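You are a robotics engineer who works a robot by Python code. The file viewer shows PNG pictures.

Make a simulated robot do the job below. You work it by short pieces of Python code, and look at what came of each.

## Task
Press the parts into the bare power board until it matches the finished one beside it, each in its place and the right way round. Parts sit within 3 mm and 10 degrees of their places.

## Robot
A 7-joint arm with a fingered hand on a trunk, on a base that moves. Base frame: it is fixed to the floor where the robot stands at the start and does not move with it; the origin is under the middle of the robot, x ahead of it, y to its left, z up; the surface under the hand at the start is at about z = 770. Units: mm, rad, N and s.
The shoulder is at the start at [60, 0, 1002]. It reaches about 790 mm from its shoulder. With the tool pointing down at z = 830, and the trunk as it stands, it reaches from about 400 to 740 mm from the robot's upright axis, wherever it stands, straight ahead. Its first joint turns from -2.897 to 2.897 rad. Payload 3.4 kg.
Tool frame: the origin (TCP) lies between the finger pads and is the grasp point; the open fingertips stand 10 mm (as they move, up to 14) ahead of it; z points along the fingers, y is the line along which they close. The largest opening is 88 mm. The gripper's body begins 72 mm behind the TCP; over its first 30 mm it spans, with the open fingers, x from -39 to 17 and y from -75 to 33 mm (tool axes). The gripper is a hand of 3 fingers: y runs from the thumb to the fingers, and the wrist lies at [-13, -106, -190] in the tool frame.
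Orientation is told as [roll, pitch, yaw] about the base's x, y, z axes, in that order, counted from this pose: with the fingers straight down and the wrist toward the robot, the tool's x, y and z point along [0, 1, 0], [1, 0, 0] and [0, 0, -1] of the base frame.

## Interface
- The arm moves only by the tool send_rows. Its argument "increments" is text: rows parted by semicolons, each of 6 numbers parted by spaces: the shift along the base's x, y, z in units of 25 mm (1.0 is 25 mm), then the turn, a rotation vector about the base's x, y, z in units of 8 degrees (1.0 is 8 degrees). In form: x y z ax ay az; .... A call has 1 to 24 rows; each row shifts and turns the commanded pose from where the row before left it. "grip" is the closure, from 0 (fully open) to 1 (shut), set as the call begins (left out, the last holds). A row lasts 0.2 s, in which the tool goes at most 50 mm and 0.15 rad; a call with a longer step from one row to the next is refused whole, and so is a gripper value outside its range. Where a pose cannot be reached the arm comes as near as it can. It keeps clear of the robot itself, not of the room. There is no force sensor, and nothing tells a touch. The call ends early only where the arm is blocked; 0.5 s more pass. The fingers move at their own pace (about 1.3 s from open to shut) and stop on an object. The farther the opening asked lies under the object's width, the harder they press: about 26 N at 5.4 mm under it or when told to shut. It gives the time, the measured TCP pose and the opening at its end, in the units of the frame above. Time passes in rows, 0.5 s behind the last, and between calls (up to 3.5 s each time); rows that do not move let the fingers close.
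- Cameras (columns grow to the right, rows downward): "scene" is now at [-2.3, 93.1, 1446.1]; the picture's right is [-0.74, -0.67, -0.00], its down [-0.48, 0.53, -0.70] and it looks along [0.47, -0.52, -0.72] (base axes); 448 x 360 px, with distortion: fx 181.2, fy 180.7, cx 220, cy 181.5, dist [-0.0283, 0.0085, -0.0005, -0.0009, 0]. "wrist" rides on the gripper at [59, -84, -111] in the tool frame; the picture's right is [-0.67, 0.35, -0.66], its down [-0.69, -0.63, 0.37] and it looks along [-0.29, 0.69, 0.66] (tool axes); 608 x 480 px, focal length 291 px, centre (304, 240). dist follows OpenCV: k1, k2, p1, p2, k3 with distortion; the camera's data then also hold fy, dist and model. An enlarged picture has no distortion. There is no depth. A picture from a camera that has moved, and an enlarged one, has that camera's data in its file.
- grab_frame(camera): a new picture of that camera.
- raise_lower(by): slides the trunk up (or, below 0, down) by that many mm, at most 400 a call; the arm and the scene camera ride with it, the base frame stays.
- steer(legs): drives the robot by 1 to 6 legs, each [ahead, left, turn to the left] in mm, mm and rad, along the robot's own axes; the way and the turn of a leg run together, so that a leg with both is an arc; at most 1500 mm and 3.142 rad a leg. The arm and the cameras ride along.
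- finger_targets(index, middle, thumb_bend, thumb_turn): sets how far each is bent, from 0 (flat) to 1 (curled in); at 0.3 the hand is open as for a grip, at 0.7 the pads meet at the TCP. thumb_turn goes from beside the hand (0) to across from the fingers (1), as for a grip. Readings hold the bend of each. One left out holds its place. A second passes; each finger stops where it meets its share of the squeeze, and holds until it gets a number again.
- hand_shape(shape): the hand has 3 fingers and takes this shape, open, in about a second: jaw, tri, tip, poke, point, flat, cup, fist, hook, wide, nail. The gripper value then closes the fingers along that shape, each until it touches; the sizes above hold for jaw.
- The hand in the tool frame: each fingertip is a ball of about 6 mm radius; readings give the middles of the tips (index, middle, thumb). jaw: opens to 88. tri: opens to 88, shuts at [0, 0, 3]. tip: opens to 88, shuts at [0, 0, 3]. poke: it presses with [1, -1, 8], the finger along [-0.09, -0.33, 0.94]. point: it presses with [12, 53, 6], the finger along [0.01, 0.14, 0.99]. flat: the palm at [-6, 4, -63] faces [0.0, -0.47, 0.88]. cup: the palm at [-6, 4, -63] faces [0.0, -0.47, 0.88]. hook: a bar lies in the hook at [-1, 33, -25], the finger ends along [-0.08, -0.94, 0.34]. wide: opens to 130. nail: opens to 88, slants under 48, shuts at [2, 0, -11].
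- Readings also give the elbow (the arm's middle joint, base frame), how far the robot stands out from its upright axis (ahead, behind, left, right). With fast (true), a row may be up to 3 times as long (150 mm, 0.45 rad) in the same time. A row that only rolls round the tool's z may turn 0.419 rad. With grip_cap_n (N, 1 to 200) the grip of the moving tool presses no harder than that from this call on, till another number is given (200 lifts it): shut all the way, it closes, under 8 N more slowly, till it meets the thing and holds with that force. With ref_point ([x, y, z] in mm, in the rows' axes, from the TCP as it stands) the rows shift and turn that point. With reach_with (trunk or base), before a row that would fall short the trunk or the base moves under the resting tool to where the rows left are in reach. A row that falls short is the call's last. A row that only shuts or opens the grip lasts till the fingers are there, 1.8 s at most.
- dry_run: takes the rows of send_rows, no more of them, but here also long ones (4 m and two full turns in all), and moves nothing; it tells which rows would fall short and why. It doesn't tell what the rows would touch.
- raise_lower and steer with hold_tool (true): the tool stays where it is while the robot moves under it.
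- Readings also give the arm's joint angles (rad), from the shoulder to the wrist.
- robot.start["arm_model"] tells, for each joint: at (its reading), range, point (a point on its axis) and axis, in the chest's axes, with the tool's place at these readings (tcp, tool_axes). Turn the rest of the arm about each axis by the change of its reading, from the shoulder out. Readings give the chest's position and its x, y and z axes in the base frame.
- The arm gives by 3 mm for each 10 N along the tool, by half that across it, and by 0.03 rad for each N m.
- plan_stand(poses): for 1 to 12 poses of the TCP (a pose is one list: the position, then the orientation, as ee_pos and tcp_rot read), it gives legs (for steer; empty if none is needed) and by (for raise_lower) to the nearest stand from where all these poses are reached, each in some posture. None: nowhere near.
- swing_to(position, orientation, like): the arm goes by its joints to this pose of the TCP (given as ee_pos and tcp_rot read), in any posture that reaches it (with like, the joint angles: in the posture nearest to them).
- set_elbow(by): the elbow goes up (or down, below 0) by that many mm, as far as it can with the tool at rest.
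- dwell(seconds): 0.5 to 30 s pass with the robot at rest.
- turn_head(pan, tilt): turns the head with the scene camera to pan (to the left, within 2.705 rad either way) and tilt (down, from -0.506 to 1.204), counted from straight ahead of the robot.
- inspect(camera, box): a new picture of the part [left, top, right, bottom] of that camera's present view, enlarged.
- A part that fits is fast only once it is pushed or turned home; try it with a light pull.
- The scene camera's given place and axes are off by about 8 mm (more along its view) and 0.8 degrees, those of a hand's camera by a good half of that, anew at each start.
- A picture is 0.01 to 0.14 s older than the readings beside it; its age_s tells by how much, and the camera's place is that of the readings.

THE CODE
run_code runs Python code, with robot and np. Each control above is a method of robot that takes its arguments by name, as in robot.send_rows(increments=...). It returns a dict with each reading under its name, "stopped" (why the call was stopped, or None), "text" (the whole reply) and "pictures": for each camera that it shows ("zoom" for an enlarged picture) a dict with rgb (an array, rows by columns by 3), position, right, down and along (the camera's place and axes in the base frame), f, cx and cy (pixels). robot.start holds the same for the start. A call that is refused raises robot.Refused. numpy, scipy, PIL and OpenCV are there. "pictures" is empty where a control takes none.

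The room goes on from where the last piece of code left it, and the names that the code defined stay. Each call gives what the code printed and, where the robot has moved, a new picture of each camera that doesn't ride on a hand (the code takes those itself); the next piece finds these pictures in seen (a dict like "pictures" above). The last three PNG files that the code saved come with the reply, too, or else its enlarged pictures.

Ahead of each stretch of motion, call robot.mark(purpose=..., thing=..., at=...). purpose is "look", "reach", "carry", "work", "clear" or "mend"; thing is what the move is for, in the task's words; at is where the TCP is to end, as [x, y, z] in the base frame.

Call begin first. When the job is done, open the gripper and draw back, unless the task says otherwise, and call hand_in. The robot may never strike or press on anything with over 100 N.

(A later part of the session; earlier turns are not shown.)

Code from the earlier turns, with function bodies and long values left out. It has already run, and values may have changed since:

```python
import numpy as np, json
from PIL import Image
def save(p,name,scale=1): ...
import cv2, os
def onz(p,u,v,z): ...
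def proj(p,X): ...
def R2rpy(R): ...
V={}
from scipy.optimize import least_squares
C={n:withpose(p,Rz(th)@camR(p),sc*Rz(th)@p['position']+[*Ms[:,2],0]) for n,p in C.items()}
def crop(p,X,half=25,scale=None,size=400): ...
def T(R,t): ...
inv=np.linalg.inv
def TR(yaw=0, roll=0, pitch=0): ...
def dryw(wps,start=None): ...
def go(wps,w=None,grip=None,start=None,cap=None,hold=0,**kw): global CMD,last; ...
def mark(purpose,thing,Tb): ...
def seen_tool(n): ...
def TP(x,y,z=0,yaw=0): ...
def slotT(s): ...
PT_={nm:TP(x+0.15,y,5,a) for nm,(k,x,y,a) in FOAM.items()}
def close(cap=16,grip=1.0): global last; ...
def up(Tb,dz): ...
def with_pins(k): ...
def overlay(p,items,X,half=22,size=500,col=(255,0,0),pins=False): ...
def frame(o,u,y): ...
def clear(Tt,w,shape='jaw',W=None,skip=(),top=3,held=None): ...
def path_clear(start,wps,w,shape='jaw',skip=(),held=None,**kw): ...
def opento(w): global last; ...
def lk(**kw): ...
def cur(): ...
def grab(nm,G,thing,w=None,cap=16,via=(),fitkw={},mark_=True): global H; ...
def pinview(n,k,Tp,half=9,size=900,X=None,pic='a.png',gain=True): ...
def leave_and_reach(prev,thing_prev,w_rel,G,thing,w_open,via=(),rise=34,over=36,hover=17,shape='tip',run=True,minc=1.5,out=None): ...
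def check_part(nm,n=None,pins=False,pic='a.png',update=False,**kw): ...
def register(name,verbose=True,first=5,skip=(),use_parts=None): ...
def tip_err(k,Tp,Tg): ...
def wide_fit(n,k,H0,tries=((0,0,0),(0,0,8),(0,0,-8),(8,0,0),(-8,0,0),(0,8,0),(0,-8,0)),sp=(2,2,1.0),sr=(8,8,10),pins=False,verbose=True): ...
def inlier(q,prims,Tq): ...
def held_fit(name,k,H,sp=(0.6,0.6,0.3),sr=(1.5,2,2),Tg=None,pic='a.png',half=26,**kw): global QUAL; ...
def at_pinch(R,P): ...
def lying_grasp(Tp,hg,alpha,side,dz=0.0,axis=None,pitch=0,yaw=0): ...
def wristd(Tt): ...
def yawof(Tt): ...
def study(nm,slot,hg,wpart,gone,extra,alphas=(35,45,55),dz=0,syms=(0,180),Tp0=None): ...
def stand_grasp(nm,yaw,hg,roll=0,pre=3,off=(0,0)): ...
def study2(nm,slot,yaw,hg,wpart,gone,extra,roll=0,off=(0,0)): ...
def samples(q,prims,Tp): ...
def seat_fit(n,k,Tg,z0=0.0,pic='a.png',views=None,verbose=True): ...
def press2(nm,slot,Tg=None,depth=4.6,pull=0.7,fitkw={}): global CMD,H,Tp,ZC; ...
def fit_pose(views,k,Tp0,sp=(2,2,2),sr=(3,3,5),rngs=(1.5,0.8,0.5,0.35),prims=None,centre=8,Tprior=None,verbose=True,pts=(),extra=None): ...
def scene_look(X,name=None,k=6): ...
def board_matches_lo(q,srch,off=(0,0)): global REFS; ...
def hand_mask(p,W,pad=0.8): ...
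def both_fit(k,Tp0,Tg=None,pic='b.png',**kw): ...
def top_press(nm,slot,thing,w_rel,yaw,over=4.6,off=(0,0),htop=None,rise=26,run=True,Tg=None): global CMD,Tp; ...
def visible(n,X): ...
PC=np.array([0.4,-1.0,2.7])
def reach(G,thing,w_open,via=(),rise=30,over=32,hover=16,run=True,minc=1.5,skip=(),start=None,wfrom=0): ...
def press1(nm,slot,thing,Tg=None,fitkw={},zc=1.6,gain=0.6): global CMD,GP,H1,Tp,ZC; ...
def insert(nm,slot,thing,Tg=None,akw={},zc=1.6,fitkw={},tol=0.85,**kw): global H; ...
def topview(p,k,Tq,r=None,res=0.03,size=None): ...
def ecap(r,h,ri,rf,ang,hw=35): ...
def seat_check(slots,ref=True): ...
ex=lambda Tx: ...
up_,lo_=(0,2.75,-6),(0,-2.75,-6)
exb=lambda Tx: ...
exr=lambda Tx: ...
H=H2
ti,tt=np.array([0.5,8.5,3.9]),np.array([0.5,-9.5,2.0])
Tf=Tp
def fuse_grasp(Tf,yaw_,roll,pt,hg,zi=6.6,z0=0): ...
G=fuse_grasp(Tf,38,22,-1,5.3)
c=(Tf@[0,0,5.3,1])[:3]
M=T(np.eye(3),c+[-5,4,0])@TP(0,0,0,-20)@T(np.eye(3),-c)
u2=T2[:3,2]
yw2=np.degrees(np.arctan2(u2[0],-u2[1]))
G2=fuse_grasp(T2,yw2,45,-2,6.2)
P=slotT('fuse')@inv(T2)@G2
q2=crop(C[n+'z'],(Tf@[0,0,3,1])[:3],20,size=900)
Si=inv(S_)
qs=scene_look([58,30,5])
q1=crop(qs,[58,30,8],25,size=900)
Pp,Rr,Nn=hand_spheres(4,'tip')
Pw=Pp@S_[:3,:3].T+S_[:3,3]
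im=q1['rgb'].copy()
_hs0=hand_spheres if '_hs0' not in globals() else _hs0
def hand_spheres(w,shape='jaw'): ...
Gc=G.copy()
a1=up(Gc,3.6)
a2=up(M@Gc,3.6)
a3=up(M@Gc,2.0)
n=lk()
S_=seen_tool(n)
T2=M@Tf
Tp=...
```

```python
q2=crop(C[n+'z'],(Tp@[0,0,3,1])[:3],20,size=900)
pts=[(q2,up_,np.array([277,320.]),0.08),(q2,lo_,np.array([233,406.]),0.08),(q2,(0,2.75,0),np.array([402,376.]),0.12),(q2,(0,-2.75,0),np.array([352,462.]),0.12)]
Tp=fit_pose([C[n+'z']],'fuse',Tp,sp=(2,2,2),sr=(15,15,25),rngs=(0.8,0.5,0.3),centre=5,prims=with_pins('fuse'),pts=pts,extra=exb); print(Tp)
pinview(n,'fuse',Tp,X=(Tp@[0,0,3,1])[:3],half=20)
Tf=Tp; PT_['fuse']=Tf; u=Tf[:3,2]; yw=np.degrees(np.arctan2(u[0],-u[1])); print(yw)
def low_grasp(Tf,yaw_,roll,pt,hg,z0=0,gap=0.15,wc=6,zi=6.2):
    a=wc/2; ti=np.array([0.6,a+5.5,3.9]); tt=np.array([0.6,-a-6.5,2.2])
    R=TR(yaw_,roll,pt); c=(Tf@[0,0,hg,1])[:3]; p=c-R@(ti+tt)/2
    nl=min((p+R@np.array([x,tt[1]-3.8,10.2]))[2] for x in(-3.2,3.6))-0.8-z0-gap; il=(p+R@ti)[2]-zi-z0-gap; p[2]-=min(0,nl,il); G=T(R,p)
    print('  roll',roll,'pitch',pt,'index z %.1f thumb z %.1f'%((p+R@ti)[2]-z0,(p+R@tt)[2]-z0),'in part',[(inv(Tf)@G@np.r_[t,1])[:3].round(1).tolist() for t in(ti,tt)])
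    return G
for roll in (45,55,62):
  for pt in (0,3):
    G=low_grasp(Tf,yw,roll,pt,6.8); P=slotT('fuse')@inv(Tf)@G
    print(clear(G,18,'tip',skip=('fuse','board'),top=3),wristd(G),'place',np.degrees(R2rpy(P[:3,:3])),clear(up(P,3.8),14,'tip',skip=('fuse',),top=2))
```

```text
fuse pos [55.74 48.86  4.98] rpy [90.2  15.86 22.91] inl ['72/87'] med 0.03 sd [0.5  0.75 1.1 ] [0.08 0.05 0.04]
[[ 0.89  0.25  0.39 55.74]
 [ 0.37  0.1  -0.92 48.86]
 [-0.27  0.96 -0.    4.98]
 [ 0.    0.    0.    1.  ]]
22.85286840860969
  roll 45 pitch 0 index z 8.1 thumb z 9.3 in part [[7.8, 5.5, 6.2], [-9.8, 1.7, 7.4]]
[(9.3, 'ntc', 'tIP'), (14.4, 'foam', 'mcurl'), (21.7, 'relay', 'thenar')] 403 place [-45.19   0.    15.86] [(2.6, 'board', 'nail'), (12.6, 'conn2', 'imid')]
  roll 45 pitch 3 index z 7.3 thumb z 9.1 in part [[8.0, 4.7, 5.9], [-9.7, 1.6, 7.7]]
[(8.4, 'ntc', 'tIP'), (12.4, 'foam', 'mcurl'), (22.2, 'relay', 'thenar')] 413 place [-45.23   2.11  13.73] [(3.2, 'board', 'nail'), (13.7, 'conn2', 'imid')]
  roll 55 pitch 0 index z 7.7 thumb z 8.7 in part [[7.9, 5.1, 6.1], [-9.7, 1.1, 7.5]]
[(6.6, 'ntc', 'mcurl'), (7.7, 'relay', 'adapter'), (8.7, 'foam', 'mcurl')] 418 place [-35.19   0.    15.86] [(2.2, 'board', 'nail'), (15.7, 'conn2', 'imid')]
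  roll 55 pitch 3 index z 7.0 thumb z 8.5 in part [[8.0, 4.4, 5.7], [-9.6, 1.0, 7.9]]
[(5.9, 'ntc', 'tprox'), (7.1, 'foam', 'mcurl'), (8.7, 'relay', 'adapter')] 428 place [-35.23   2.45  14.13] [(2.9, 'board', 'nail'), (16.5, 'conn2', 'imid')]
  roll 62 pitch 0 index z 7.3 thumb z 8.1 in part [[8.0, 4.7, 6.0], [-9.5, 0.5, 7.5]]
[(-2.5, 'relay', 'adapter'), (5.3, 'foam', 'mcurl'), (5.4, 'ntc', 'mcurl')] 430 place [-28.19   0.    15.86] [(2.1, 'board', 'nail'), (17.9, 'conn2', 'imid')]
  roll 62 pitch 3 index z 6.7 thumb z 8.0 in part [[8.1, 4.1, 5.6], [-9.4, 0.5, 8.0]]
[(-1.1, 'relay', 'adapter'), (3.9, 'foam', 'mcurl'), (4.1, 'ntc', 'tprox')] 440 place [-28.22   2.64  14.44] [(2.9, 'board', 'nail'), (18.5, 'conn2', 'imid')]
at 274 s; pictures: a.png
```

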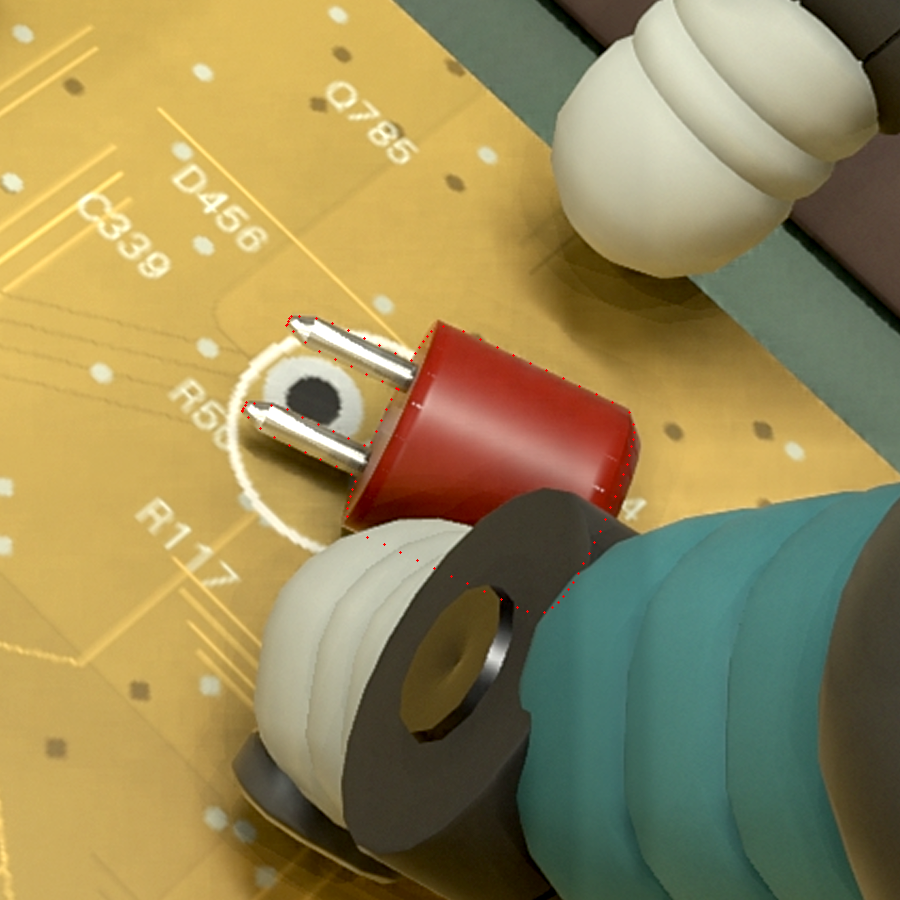

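```python
def solve_low(Tf,roll,hg,z0=0,wc=6,gap=0.15,zi=6.3,yaw0=None):
    a=wc/2; ti=np.array([0.6,a+5.5,3.9]); tt=np.array([0.6,-a-6.5,2.2]); u=Tf[:3,2]; y0=np.degrees(np.arctan2(u[0],-u[1])) if yaw0 is None else yaw0
    def f(x):
        R=TR(x[0],roll,x[1]); p=x[2:]; I=p+R@ti; Th=p+R@tt; c=(Tf@[0,0,hg,1])[:3]; e=np.cross([0,0,1],u)
        nl=min((p+R@np.array([xx,tt[1]-3.8,10.2]))[2] for xx in(-3.2,3.6))-0.8
        return [(I-c)@u,(Th-c)@u,((I+Th)/2-c)@e,I[2]-z0-zi-gap,nl-z0-gap]
    x=least_squares(f,np.r_[y0,0,(Tf@[0,0,hg,1])[:3]]).x; G=T(TR(x[0],roll,x[1]),x[2:])
    print('yaw %.1f pitch %.1f'%tuple(x[:2]),[(inv(Tf)@G@np.r_[t,1])[:3].round(1).tolist() for t in(ti,tt)],[(G@np.r_[t,1])[2].round(1) for t in(ti,tt)]); return G
G=solve_low(Tf,54,6.5); P=slotT('fuse')@inv(Tf)@G
print(clear(G,19,'tip',skip=('fuse',),top=5),wristd(G),'place',np.degrees(R2rpy(P[:3,:3])),clear(up(P,3.8),14,'tip',skip=('fuse',),top=2))
S_=seen_tool(cur()); wps=[up(S_,5),up(G,6),up(G,1.2)]; pc=path_clear(up(S_,1),wps,19,'tip',blend=3,vmax=20,wmax=0.1); print(pc,dryw(wps,start=S_))
if pc[0][0]>0.5:
    mark('mend','fuse',G); go(wps,start=S_,blend=3,vmax=20,wmax=0.1); n=lk(); S_=seen_tool(n)
    Tp=fit_pose([C[n+'z']],'fuse',Tf,sp=(1,0.5,1),sr=(4,4,10),rngs=(0.8,0.5,0.3),centre=5,prims=with_pins('fuse'),extra=exb)
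    pinview(n,'fuse',Tp,X=(Tp@[0,0,3,1])[:3],half=20); print(S_[:3,3]-G[:3,3],clear(S_,19,'tip',skip=('fuse',)))
```

```text
yaw 13.9 pitch 5.6 [[8.2, 3.9, 6.5], [-9.6, 0.9, 6.5]] [np.float64(6.4), np.float64(8.5)]
[(0.1, 'board', 'itip'), (4.8, 'ntc', 'mcurl'), (8.5, 'foam', 'mcurl'), (9.8, 'relay', 'adapter'), (29.3, 'conn2', 'itip')] 407 place [-35.8   -4.38  12.55] [(0.7, 'board', 'nail'), (17.7, 'conn2', 'imid')]
[(1.3, 'board', 'itip'), (3.2, 'fuse', 'tdist'), (5.4, 'ntc', 'mcurl'), (9.3, 'foam', 'mcurl')] every row is in reach
t 275.6 stopped None | B [59.23 39.48 10.34] rpy [53.79  3.35 18.63] w 19.2 tips [[0.2, 15.0, 2.4], [-7.1, -2.5, -40.4], [0.0, -16.0, 2.7]] q [1.08, 1.412, 1.127, 1.82, -0.236, 0.321, -0.244] trunk 999.6
p108 n 216 0 7 [] err 0.14 sd [0.02 0.03 0.02] tool [59.46 39.96  9.98] [53.79  3.43 18.56] -read [ 0.23  0.48 -0.35] [-0.02  0.07 -0.07]
fuse pos [55.76 48.92  4.92] rpy [89.43 15.96 21.72] inl ['67/86'] med 0.07 sd [0.58 0.89 1.83] [0.09 0.05 0.09]
[-0.25 -0.4   1.25] [(1.3, 'board', 'itip'), (5.3, 'ntc', 'mcurl'), (9.6, 'foam', 'mcurl')]
at 276 s; pictures: scene, a.png
```

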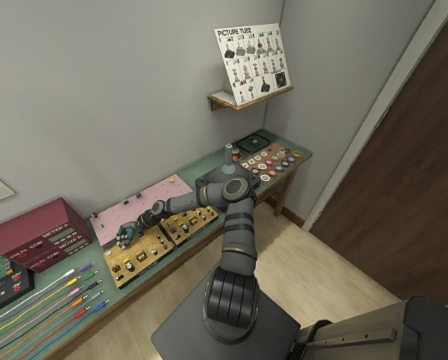

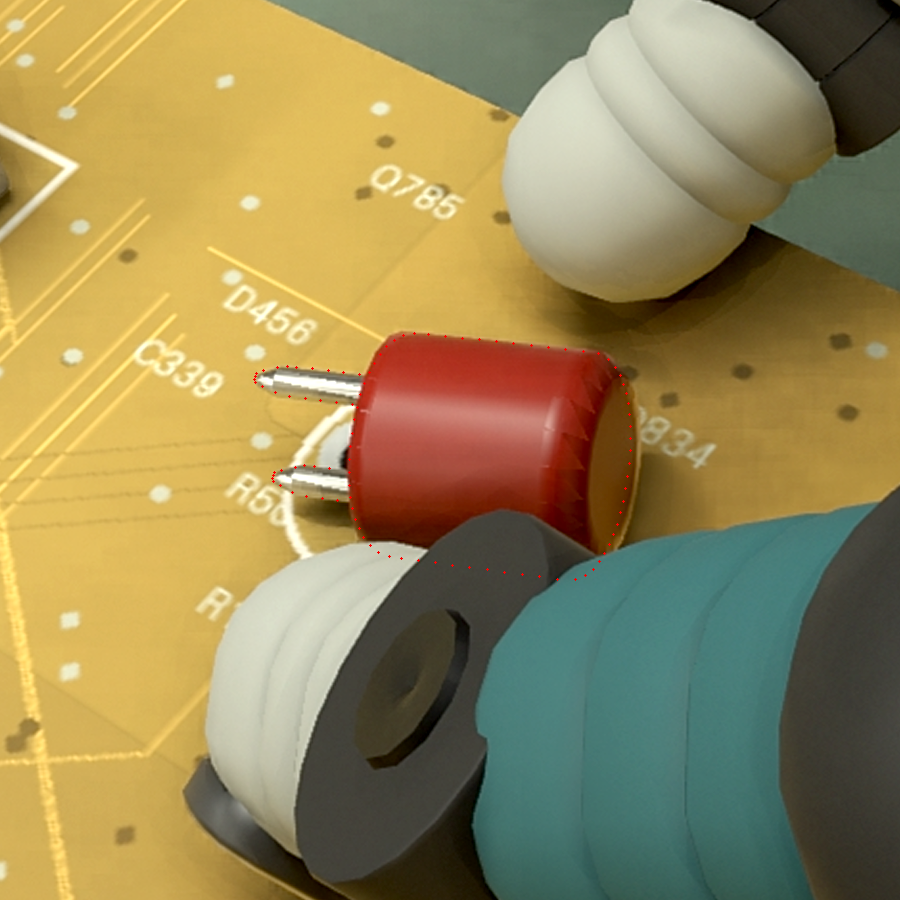

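```python
G=solve_low(Tf,54,6.9,gap=0.05)
Tp=grab('fuse',G,'fuse',cap=8,mark_=False,fitkw=dict(sp=(1.0,0.4,0.8),sr=(5,5,20),prims=with_pins('fuse'),centre=5,extra=lambda Tx:exb(Tx)*0.3))
n=cur(); S_=seen_tool(n); print('pinch in part',(inv(H)@np.r_[PC,1])[:3],S_[:3,3]-G[:3,3])
pinview(n,'fuse',Tp,X=(Tp@[0,0,2,1])[:3],half=14)
```

```text
yaw 13.9 pitch 5.6 [[8.3, 3.8, 6.9], [-9.6, 0.8, 6.9]] [np.float64(6.4), np.float64(8.4)]
t 276.2 stopped None | B [59.15 39.27 10.04] rpy [54.25  3.53 18.57] w 19.2 tips [[0.2, 15.0, 2.4], [-7.1, -2.5, -40.4], [0.0, -16.0, 2.7]] q [1.08, 1.419, 1.129, 1.817, -0.236, 0.325, -0.246] trunk 999.7
t 277.8 stopped None | B [59.63 40.33  9.54] rpy [54.36  3.53 18.69] w 6.4 tips [[1.1, 7.9, 3.0], [-6.7, -2.6, -45.2], [1.3, -7.8, 1.7]] q [1.082, 1.422, 1.129, 1.815, -0.236, 0.326, -0.25] trunk 999.6
p109 n 222 0 7 [] err 0.13 sd [0.02 0.03 0.02] tool [59.43 39.93  9.25] [54.33  3.47 18.55] -read [-0.2  -0.4  -0.29] [-0.01 -0.07 -0.13]
fuse pos [55.63 48.73  4.89] rpy [89.16 17.26 22.59] inl ['26/29'] med 0.06 sd [1.73 2.29 6.82] [0.24 0.14 0.26]
  part in tool [ 2.   -0.53 10.33] u [-0.57  0.07 -0.82] y [ 0.81  0.24 -0.54]
pinch in part [-1.68  2.7   7.13] [-0.43 -0.07  0.61]
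at 278 s; pictures: scene, b.png, a.png
```

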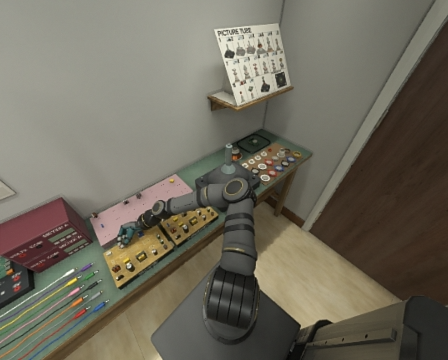

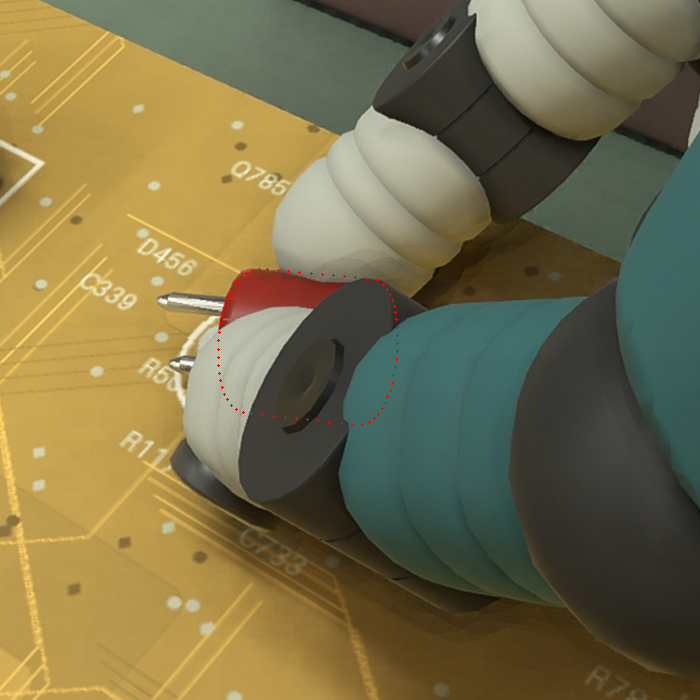

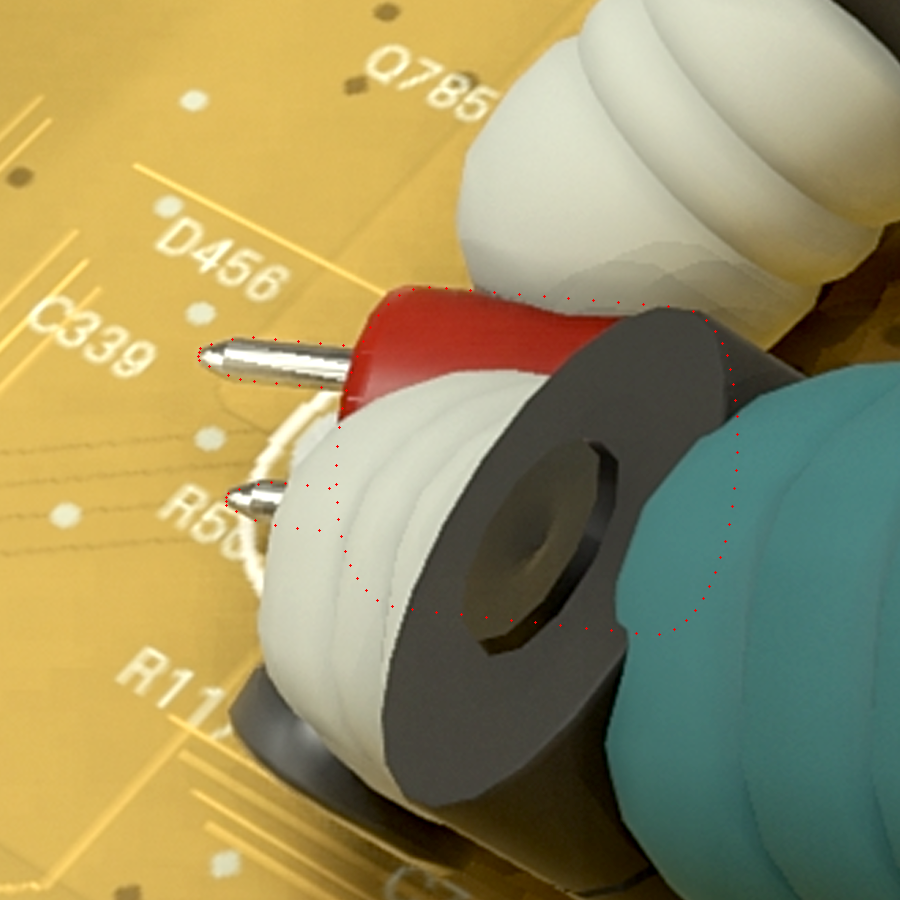

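```python
Tg=slotT('fuse'); Gs=Tg@inv(H); wps=[up(S_,24),up(Gs,24),up(Gs,9.0)]
pc=path_clear(up(S_,3),wps,8,'tip',skip=('fuse',),held=('fuse',H),blend=6,vmax=24,wmax=0.11); print(pc,dryw(wps,start=S_))
mark('mend','fuse',Gs); go(wps,start=S_,blend=6,vmax=24,wmax=0.11); n=lk()
Tp,H2=held_fit(n,'fuse',H,Tg=Tg,sp=(0.5,0.7,0.5),sr=(4,3,5),prims=with_pins('fuse'),centre=5,pic=None); pinview(n,'fuse',Tp,X=(Tp@[0,0,2,1])[:3],half=14)
try: Tq,H3=both_fit('fuse',Tp,Tg=Tg,centre=5,sp=(1,1,1),sr=(4,4,8),rngs=(1.0,0.7,0.4))
except Exception as e_: print('no scene view',type(e_))
```

```text
[(3.0, 'board', 'held'), (7.7, 'ntc', 'mcurl'), (12.8, 'foam', 'mcurl'), (15.6, 'relay', 'adapter')] every row is in reach
t 282.6 stopped None | B [57.01 53.42 18.03] rpy [-34.56  -4.55  13.88] w 0.0 tips [[1.4, 4.6, 2.6], [-7.1, -1.6, -49.7], [0.0, -3.6, 1.4]] q [-1.478, 1.108, -1.089, 1.911, 0.103, 0.234, 0.487] trunk 998.7
p110 n 235 0 13 [] err 0.14 sd [0.02 0.01 0.03] tool [56.82 55.18 18.21] [-34.61  -4.49  13.93] -read [-0.19  1.77  0.17] [-0.06  0.05  0.05]
fuse pos [58.06 51.27  8.55] rpy [ 1.23 -0.36 -0.31] inl ['8/40'] med 0.15 sd [2.81 2.68 4.12] [0.45 0.46 0.35]
p110 inl 0.39 pos [57.77 51.97  8.42] rpy [-0.56  3.14 -2.12] change [-0.27  0.84 -0.14] [-0.57  3.4  -2.31]
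  took the wide fit
  quality 0.39 in-hand change [-0.27  0.84 -0.14] [-0.57  3.4  -2.31]
  pin tips minus holes [[0.54, 1.92, 2.4], [0.34, 1.93, 2.45]]
scene matches 141 err 0.054949186087763134
fuse pos [57.79 52.11  8.49] rpy [-1.13  3.95 -3.43] inl ['17/44', '0/14'] med 0.16 sd [1.79 2.65 5.04] [0.78 0.54 0.36]
  pin tips minus holes [[0.53, 2.01, 2.45], [0.21, 2.03, 2.56]]
at 283 s; pictures: scene, a.png, b.png
```

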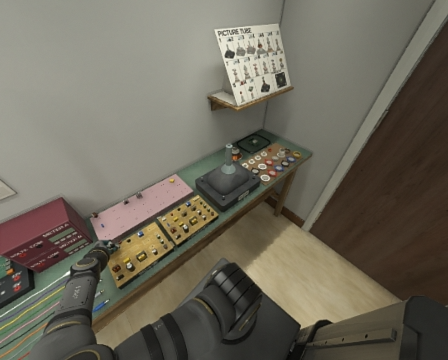

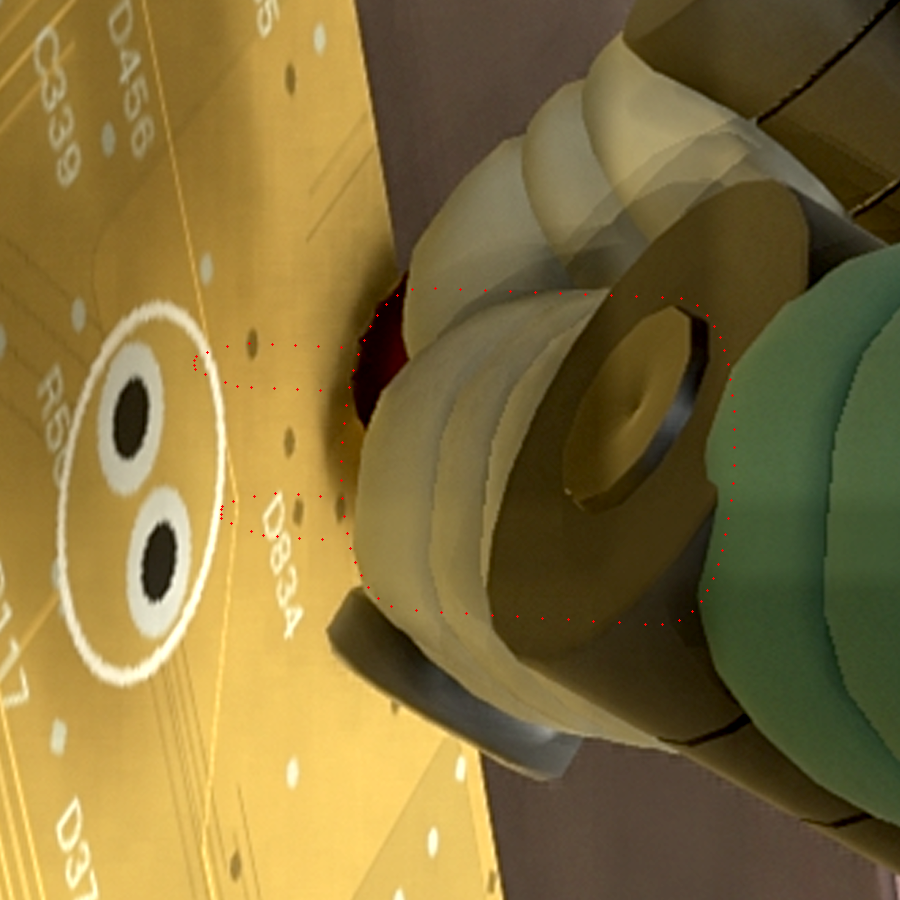

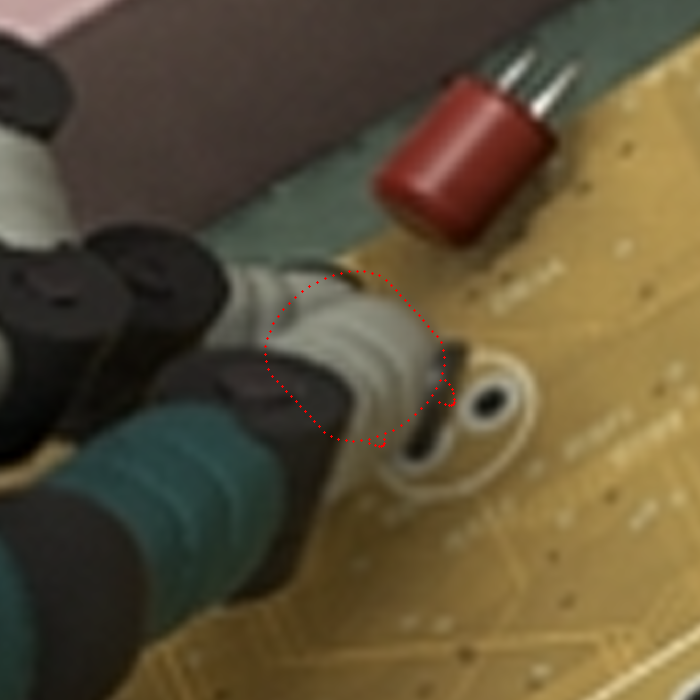

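```python
n=cur(); S_=seen_tool(n)
qs=scene_look([72,42,5]); qs['Ttool']=S_; qs['tips']=V[n]['tips']
q1=crop(qs,[74,40,5],14,size=900); save(q1,'a.png')
print(onz(q1,450,450,5))
```

```text
scene matches 160 err 0.05167354335089748
[74. 40.  5.]
at 283 s; pictures: a.png
```

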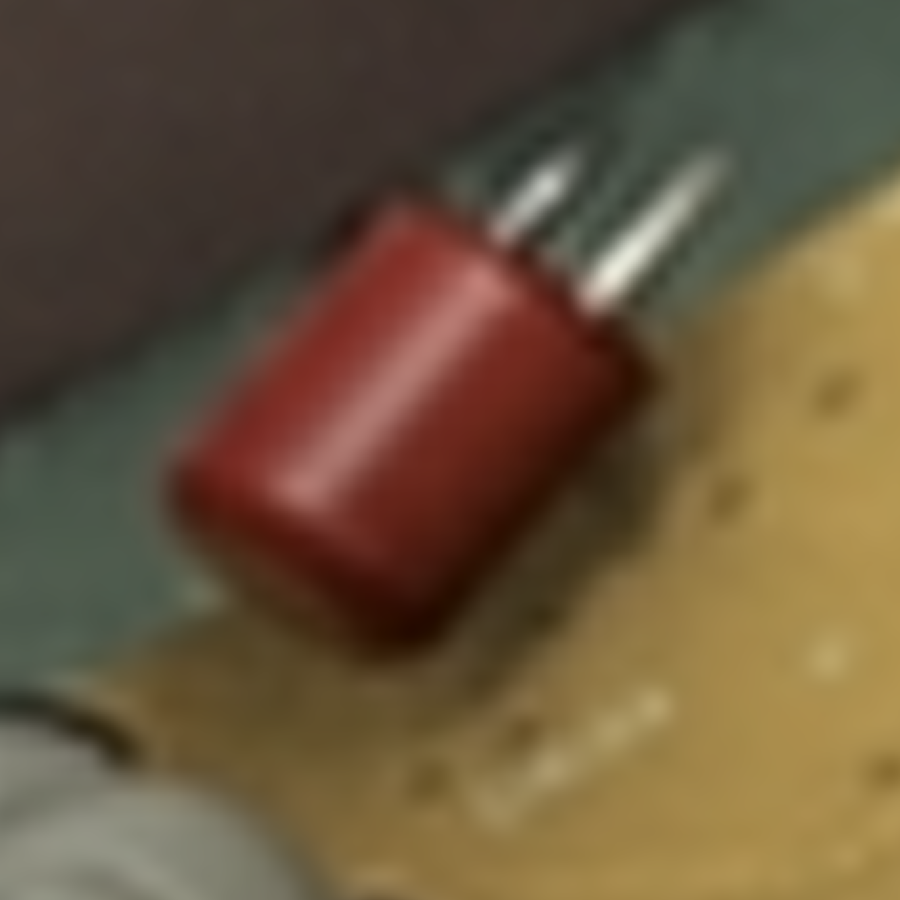

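```python
pb=onz(q1,525,290,4.96); pt=onz(q1,300,555,4.96); print(pb,pt,np.linalg.norm(pb-pt)); u=(pt-pb)/np.linalg.norm(pt-pb); e=np.cross([0,0,1],u)
best=None
for a in (-60,-30,0,30,60,90):
    y=np.cos(np.radians(a))*np.array([0,0,1.])+np.sin(np.radians(a))*e; T0=frame(pb,u,y)
    pts=[(q1,up_,np.array([728,150.]),0.15),(q1,lo_,np.array([582,145.]),0.15)]
    Tx=fit_pose([qs],'fuse',T0,sp=(2,2,2),sr=(15,15,60),rngs=(0.8,0.5,0.3),centre=5,prims=with_pins('fuse'),pts=pts,extra=exb,verbose=False)
    er=sum(np.linalg.norm(proj(q1,(Tx@[*P,1])[:3])-uv) for _,P,uv,_ in pts); print(a,er.round(1),Tx[:3,3],Tx[:3,2],Tx[:3,1])
    if best is None or er<best[0]: best=(er,Tx)
Tf=best[1]; PT_['fuse']=Tf; save(overlay(qs,[('fuse',Tf)],[74,40,5],half=14,size=700,pins=True),'a.png')
study('fuse','fuse',6.5,10,(),(),alphas=(30,40,50),dz=0.7)
```

```text
[77.83 36.34  4.96] [73.63 44.76  4.96] 9.408921048721945
-60 30.4 [84.66 34.86  5.08] [ 0.83  0.56 -0.02] [ 0.26 -0.42 -0.87]
-30 3.4 [76.11 36.14  4.95] [-0.64  0.77  0.  ] [-0.75 -0.63  0.2 ]
0 3.3 [76.1  36.14  4.95] [-0.64  0.77  0.  ] [-0.75 -0.63  0.2 ]
30 3.3 [76.1  36.14  4.95] [-0.64  0.77  0.  ] [-0.75 -0.63  0.2 ]
60 3.3 [76.1  36.14  4.95] [-0.64  0.76  0.  ] [-0.75 -0.63  0.2 ]
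90 3.3 [76.1  36.14  4.95] [-0.64  0.76  0.  ] [-0.75 -0.63  0.19]
fuse up 30 pick yaw -140 reach 560 [(-0.8, 'board', 'itip'), (4.7, 'ntc', 'idist'), (17.9, 'foam', 'tIP')]
      place 0 yaw 79 reach 297 [(-3.2, 'conn2', 'imid'), (-2.9, 'board', 'cam'), (6.3, 'choke', 'palm')]
      place 180 yaw -101 reach 668 [(-46.0, 'meters', 'wrist'), (-7.9, 'foam', 'cam'), (-1.7, 'ntc', 'imid')]
fuse up 40 pick yaw -140 reach 561 [(-0.8, 'board', 'itip'), (5.1, 'ntc', 'idist'), (15.6, 'conn2', 'mcurl')]
      place 0 yaw 79 reach 305 [(-2.4, 'conn2', 'imid'), (-1.6, 'board', 'nail'), (8.4, 'ntc', 'tIP')]
      place 180 yaw -101 reach 646 [(-50.2, 'meters', 'wrist'), (-1.6, 'board', 'nail'), (-1.4, 'ntc', 'imid')]
fuse up 50 pick yaw -140 reach 565 [(-0.8, 'board', 'itip'), (5.3, 'ntc', 'idist'), (9.7, 'conn2', 'mcurl')]
      place 0 yaw 79 reach 320 [(-2.1, 'board', 'nail'), (-1.4, 'conn2', 'imid'), (7.8, 'ntc', 'tIP')]
      place 180 yaw -101 reach 623 [(-33.3, 'meters', 'wrist'), (-2.1, 'board', 'nail'), (-0.8, 'ntc', 'imid')]
fuse down 30 pick yaw 40 reach 356 [(-3.2, 'board', 'nail'), (4.2, 'ntc', 'tIP'), (16.9, 'foam', 'imid')]
      place 0 yaw -101 reach 444 [(-6.1, 'choke', 'adapter'), (-2.1, 'conn2', 'tprox'), (-1.2, 'board', 'nail')]
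      place 180 yaw 79 reach 598 [(-1.2, 'board', 'nail'), (-0.3, 'ntc', 'tprox'), (4.5, 'foam', 'mcurl')]
fuse down 40 pick yaw 40 reach 354 [(-2.9, 'board', 'nail'), (4.9, 'ntc', 'tdist'), (15.9, 'big', 'cam')]
      place 0 yaw -101 reach 444 [(-1.9, 'board', 'nail'), (-1.4, 'conn2', 'tprox'), (8.2, 'choke', 'adapter')]
      place 180 yaw 79 reach 576 [(-1.9, 'board', 'nail'), (-0.2, 'ntc', 'tprox'), (5.6, 'conn2', 'imid')]
fuse down 50 pick yaw 40 reach 356 [(-2.4, 'board', 'nail'), (4.3, 'ntc', 'nail'), (4.9, 'bridge', 'cam')]
      place 0 yaw -101 reach 451 [(-2.4, 'board', 'nail'), (-0.1, 'conn2', 'tIP'), (7.5, 'ntc', 'imid')]
      place 180 yaw 79 reach 550 [(-2.4, 'board', 'nail'), (0.1, 'ntc', 'tprox'), (4.8, 'conn2', 'imid')]
at 283 s; pictures: a.png
```

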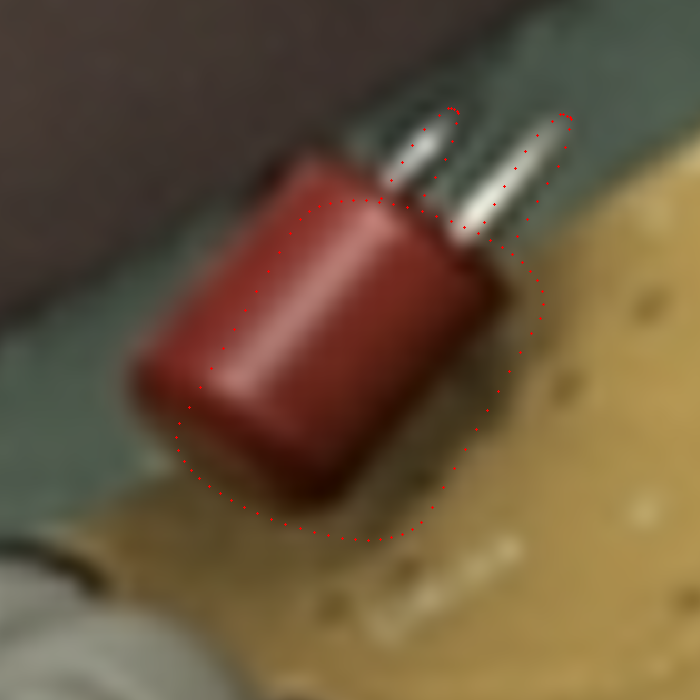

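```python
pts=[(q1,up_,np.array([728,148.]),0.15),(q1,lo_,np.array([582,140.]),0.2),(q1,(0,0,0.4),np.array([522,290.]),0.1),(q1,(0,0,9.6),np.array([296,568.]),0.1)]
Tx=fit_pose([qs],'fuse',Tf,sp=(3,3,3),sr=(25,25,60),rngs=(0.35,),centre=5,prims=with_pins('fuse'),pts=pts,extra=exb); print(Tx)
Tf=Tx; PT_['fuse']=Tf; save(overlay(qs,[('fuse',Tf)],[74,40,5],half=14,size=700,pins=True),'a.png')
save(overlay(C[n+'z'],[('fuse',Tf)],[74,40,5],half=14,size=700,pins=True),'b.png')
print((Tf@[0,0,5,1])[:3])
```

```text
fuse pos [77.82 36.4   4.87] rpy [  84.8    77.78 -156.61] inl ['57/112'] med 0.17 sd [0.83 0.63 2.7 ] [0.05 0.09 0.06]
[[-0.19 -0.86 -0.48 77.82]
 [-0.08 -0.47  0.88 36.4 ]
 [-0.98  0.21  0.02  4.87]
 [ 0.    0.    0.    1.  ]]
[75.44 40.79  4.96]
at 283 s; pictures: a.png, b.png
```

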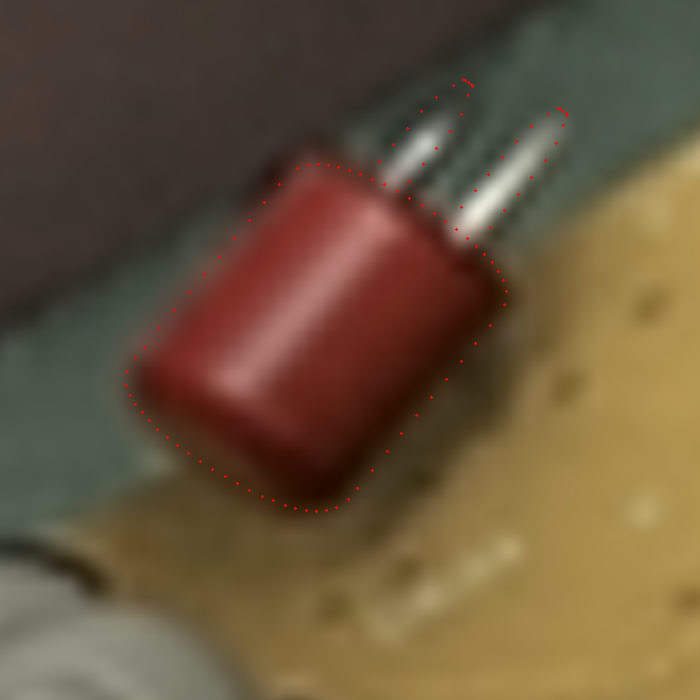

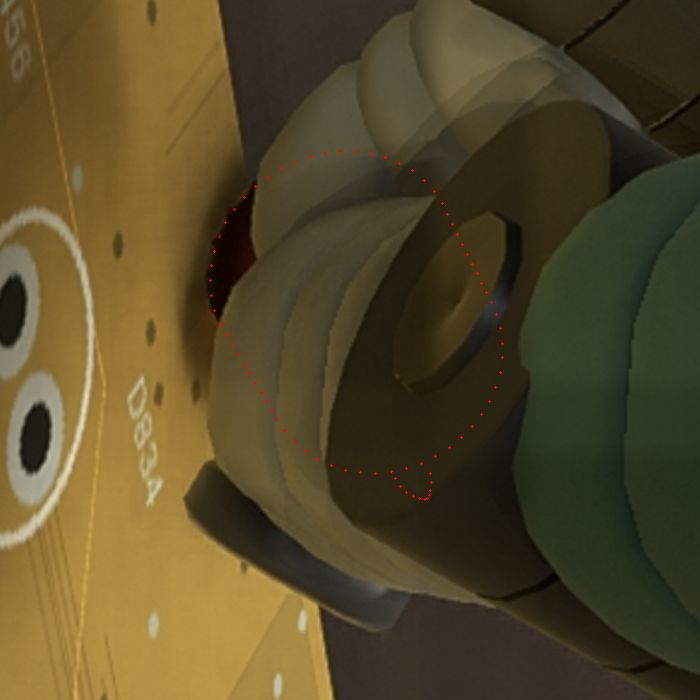

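```python
def solve_line(Tf,roll,hg,zI,zT,yaw0,wc=7,bias=0.0):
    a=wc/2; ti=np.array([0.6,a+5.0,3.5]); tt=np.array([0.6,-a-6.0,2.0]); u=Tf[:3,2]
    def f(x):
        R=TR(x[0],roll,x[1]); p=x[2:]; I=p+R@ti; Th=p+R@tt; c=(Tf@[0,0,hg,1])[:3]; e=R[:,1]*[1,1,0]
        return [(I-c)@u,(Th-c)@u,((I+Th)/2-c)@e-bias,I[2]-zI,Th[2]-zT]
    x=least_squares(f,np.r_[yaw0,0,(Tf@[0,0,hg,1])[:3]]).x; G=T(TR(x[0],roll,x[1]),x[2:])
    print('yaw %.1f pitch %.1f'%tuple(x[:2]),[(inv(Tf)@G@np.r_[t,1])[:3].round(1).tolist() for t in(ti,tt)],[(G@np.r_[t,1])[:3].round(1) for t in(ti,tt)]); return G
for roll in (35,45,52):
    G=solve_line(Tf,roll,6.5,6.6,4.6,-151); P=slotT('fuse')@inv(Tf)@G
    print(roll,wristd(G),clear(G,18,'tip',skip=('fuse',),top=4),clear(G,7,'tip',skip=('fuse',),top=1)); print('   place',np.degrees(R2rpy(P[:3,:3])),wristd(P),clear(up(P,3.8),8,'tip',skip=('fuse',),top=4),clear(up(P,3.8),14,'tip',skip=('fuse',),top=2))
G=solve_line(Tf,45,6.5,6.6,4.6,-151); S_=seen_tool(cur())
for ym in (-70,110):
    mid=at_pinch(TR(ym,0,0),[70,42,50]); wps=[up(S_,25),mid,up(G,30),up(G,8)]
    print(ym,path_clear(up(S_,2),wps,19,'tip',blend=12),dryw(wps,start=S_))
```

```text
yaw -146.9 pitch -12.5 [[0.3, 9.1, 6.5], [-1.5, -8.9, 6.5]] [array([66.8, 37.8,  6.6]), array([82.6, 46.4,  4.6])]
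35 620 [(-20.2, 'meters', 'wrist'), (1.8, 'board', 'itip'), (8.0, 'foam', 'tprox'), (10.7, 'ntc', 'itip')] [(-20.2, 'meters', 'wrist')]
   place [-53.74  -2.82  88.03] 306 [(-5.9, 'bA', 'cam'), (2.0, 'board', 'nail'), (3.7, 'conn2', 'imid'), (8.3, 'ntc', 'tIP')] [(-5.9, 'bA', 'cam'), (1.9, 'board', 'nail')]
yaw -145.0 pitch -13.8 [[0.3, 9.1, 6.5], [-1.5, -8.9, 6.5]] [array([66.8, 37.8,  6.6]), array([82.6, 46.4,  4.6])]
45 624 [(-7.0, 'meters', 'wrist'), (1.6, 'board', 'itip'), (6.5, 'conn2', 'mcurl'), (8.1, 'foam', 'tprox')] [(-7.0, 'meters', 'wrist')]
   place [-43.64  -3.45  87.48] 320 [(1.2, 'board', 'nail'), (4.5, 'conn2', 'imid'), (5.3, 'bA', 'cam'), (8.0, 'ntc', 'tIP')] [(1.0, 'board', 'nail'), (3.8, 'conn2', 'imid')]
yaw -143.2 pitch -15.1 [[0.3, 9.1, 6.5], [-1.5, -8.9, 6.5]] [array([66.8, 37.8,  6.6]), array([82.6, 46.4,  4.6])]
52 628 [(1.3, 'meters', 'wrist'), (1.4, 'board', 'itip'), (2.2, 'conn2', 'mcurl'), (8.2, 'foam', 'tprox')] [(-0.4, 'board', 'tdist')]
   place [-36.53  -3.83  87.02] 334 [(0.8, 'board', 'nail'), (5.1, 'conn2', 'imid'), (7.8, 'ntc', 'tIP'), (17.6, 'bA', 'cam')] [(0.6, 'board', 'nail'), (4.5, 'conn2', 'imid')]
yaw -145.0 pitch -13.8 [[0.3, 9.1, 6.5], [-1.5, -8.9, 6.5]] [array([66.8, 37.8,  6.6]), array([82.6, 46.4,  4.6])]
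-70 [(-7.0, 'meters', 'wrist'), (4.3, 'fuse', 'tdist'), (8.2, 'board', 'tdist'), (11.7, 'ntc', 'itip')] would fall short: row 3, 4 (row 3: joint 6 at its end (1 is at the shoulder); short by 5.0 mm and 0.471 rad; no clear posture reaches the last pose from here; it does with the base 71.0 mm ahead and 71.0 to the left; it does with the tool turned by [0.175, -0.332, 0.367] rad about the base axes; with reach_with the robot looks for a place from which the rows are in reach)
110 [(-24.4, 'meters', 'wrist'), (4.3, 'fuse', 'tdist'), (8.2, 'board', 'tdist'), (11.7, 'ntc', 'itip')] would fall short: row 3, 4 (row 3: the arm is stretched; short by 11.0 mm and 1.292 rad; no clear posture reaches the last pose from here; it does with the base 71.0 mm ahead and 71.0 to the left; it does with the tool turned by [0.175, -0.332, 0.367] rad about the base axes; with reach_with the robot looks for a place from which the rows are in reach)
at 283 s; pictures: scene
```

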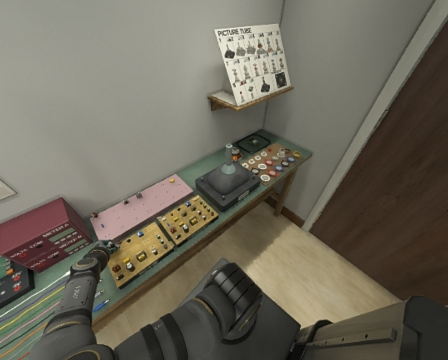

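```python
for roll,zT in ((-40,9.3),(-48,9.0),(-55,8.6)):
    G=solve_line(Tf,roll,6.5,4.2,zT,29)
    print(roll,wristd(G),clear(G,18,'tip',skip=('fuse',),top=4),clear(G,7,'tip',skip=('fuse',),top=2))
    for sy in (0,180):
        P=slotT('fuse')@TP(0,0,0,sy)@inv(Tf)@G; print('   place',sy,np.degrees(R2rpy(P[:3,:3])),wristd(P),clear(up(P,3.8),8,'tip',skip=('fuse',),top=4),clear(up(P,3.8),14,'tip',skip=('fuse','board'),top=1))
```

```text
yaw 43.1 pitch 16.9 [[-1.1, -8.6, 6.5], [-2.4, 9.4, 6.5]] [array([82.3, 46.3,  4.2]), array([67.1, 37.9,  9.3])]
-40 405 [(2.7, 'board', 'nail'), (6.2, 'ntc', 'nail'), (10.3, 'foam', 'imid'), (22.1, 'conn2', 'iprox')] [(1.4, 'board', 'itip'), (11.2, 'ntc', 'nail')]
   place 0 [ 46.88  -3.26 -89.24] 414 [(0.9, 'board', 'nail'), (5.2, 'conn2', 'tIP'), (7.5, 'ntc', 'imid'), (14.3, 'choke', 'adapter')] [(3.6, 'conn2', 'tIP')]
   place 180 [46.88 -3.26 90.76] 597 [(0.9, 'board', 'nail'), (5.6, 'conn2', 'imid'), (7.0, 'ntc', 'tIP'), (19.4, 'foam', 'mcurl')] [(4.9, 'conn2', 'imid')]
yaw 46.6 pitch 18.6 [[-1.1, -8.7, 6.5], [-2.1, 9.4, 6.5]] [array([82.4, 46.3,  4.2]), array([67.1, 37.9,  9. ])]
-48 403 [(2.9, 'board', 'nail'), (6.3, 'ntc', 'nail'), (11.1, 'foam', 'imid'), (16.5, 'conn2', 'iprox')] [(1.4, 'board', 'itip'), (11.3, 'ntc', 'nail')]
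   place 0 [ 38.52  -3.73 -89.72] 426 [(0.4, 'board', 'nail'), (5.0, 'conn2', 'tIP'), (7.6, 'ntc', 'imid'), (24.7, 'choke', 'adapter')] [(3.3, 'conn2', 'tIP')]
   place 180 [38.52 -3.73 90.28] 573 [(0.4, 'board', 'nail'), (6.1, 'conn2', 'imid'), (6.5, 'ntc', 'tprox'), (24.7, 'foam', 'mcurl')] [(4.9, 'ntc', 'tIP')]
yaw 49.8 pitch 20.4 [[-1.1, -8.7, 6.5], [-1.7, 9.3, 6.5]] [array([82.4, 46.3,  4.2]), array([67.1, 37.9,  8.6])]
-55 402 [(2.9, 'board', 'nail'), (3.1, 'bridge', 'cam'), (6.4, 'ntc', 'nail'), (11.1, 'conn2', 'iprox')] [(1.4, 'board', 'itip'), (3.1, 'bridge', 'cam')]
   place 0 [ 31.33  -4.07 -90.54] 440 [(0.2, 'board', 'nail'), (4.8, 'conn2', 'tIP'), (7.7, 'ntc', 'imid'), (30.2, 'bench', 'nail')] [(3.2, 'conn2', 'tIP')]
   place 180 [31.33 -4.07 89.46] 551 [(0.2, 'board', 'nail'), (5.7, 'ntc', 'tprox'), (6.5, 'conn2', 'imid'), (28.3, 'foam', 'mcurl')] [(4.4, 'ntc', 'tIP')]
at 283 s; pictures: none, as the robot has not moved
```

```python
G=solve_line(Tf,-47,6.8,4.0,7.5,29,bias=0.5); print(clear(G,18,'tip',skip=('fuse',),top=4),clear(G,7,'tip',skip=('fuse',),top=2))
P=slotT('fuse')@inv(Tf)@G; print('   place',np.degrees(R2rpy(P[:3,:3])),wristd(P),clear(up(P,3.8),8,'tip',skip=('fuse',),top=4))
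S_=seen_tool(cur()); wps=[up(S_,10),up(G,22),up(G,5)]
pc=path_clear(up(S_,1),wps,19,'tip',blend=8,vmax=22,wmax=0.1); print(pc,dryw(wps,start=S_))
if pc[0][0]>1.5:
    mark('mend','fuse',G); go(wps,start=S_,w=19,blend=8,vmax=22,wmax=0.1); n=lk(); S_=seen_tool(n)
    qs=scene_look([74,40,5]); qs['Ttool']=S_; qs['tips']=V[n]['tips']
    ims=[overlay(p,[('fuse',Tf)],[76,40,5],half=18,size=800,pins=True)['rgb'] for p in (qs,C[n+'z'])]
    Image.fromarray(np.hstack(ims)).save('a.png')
```

```text
yaw 40.9 pitch 11.7 [[-1.0, -9.4, 6.8], [-0.7, 8.7, 6.8]] [array([82.8, 46.9,  4. ]), array([67.3, 38.4,  7.5])]
[(0.4, 'board', 'nail'), (6.8, 'ntc', 'nail'), (11.0, 'foam', 'imid'), (15.7, 'bridge', 'cam')] [(-0.4, 'board', 'nail'), (12.0, 'ntc', 'nail')]
   place [ 40.78  -3.61 -94.1 ] 436 [(0.8, 'board', 'nail'), (4.3, 'conn2', 'tprox'), (8.1, 'ntc', 'imid'), (22.4, 'choke', 'adapter')]
[(5.0, 'fuse', 'tdist'), (5.5, 'board', 'nail'), (6.6, 'ntc', 'nail'), (12.6, 'foam', 'imid')] every row is in reach
t 284.7 stopped None | B [74.69 44.19 14.74] rpy [-47.75   7.88  32.15] w 20.2 tips [[0.2, 15.0, 2.9], [-6.5, -2.6, -40.1], [0.9, -15.8, 1.9]] q [-1.377, 1.077, -1.012, 1.887, -0.112, 0.138, 0.204] trunk 998.7
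p111 n 191 0 10 [] err 0.11 sd [0.02 0.02 0.02] tool [74.8  44.91 13.14] [-47.7    7.85  32.16] -read [ 0.11  0.73 -1.6 ] [ 0.05 -0.    0.  ]
scene matches 155 err 0.05969752344491925
at 285 s; pictures: scene, a.png
```

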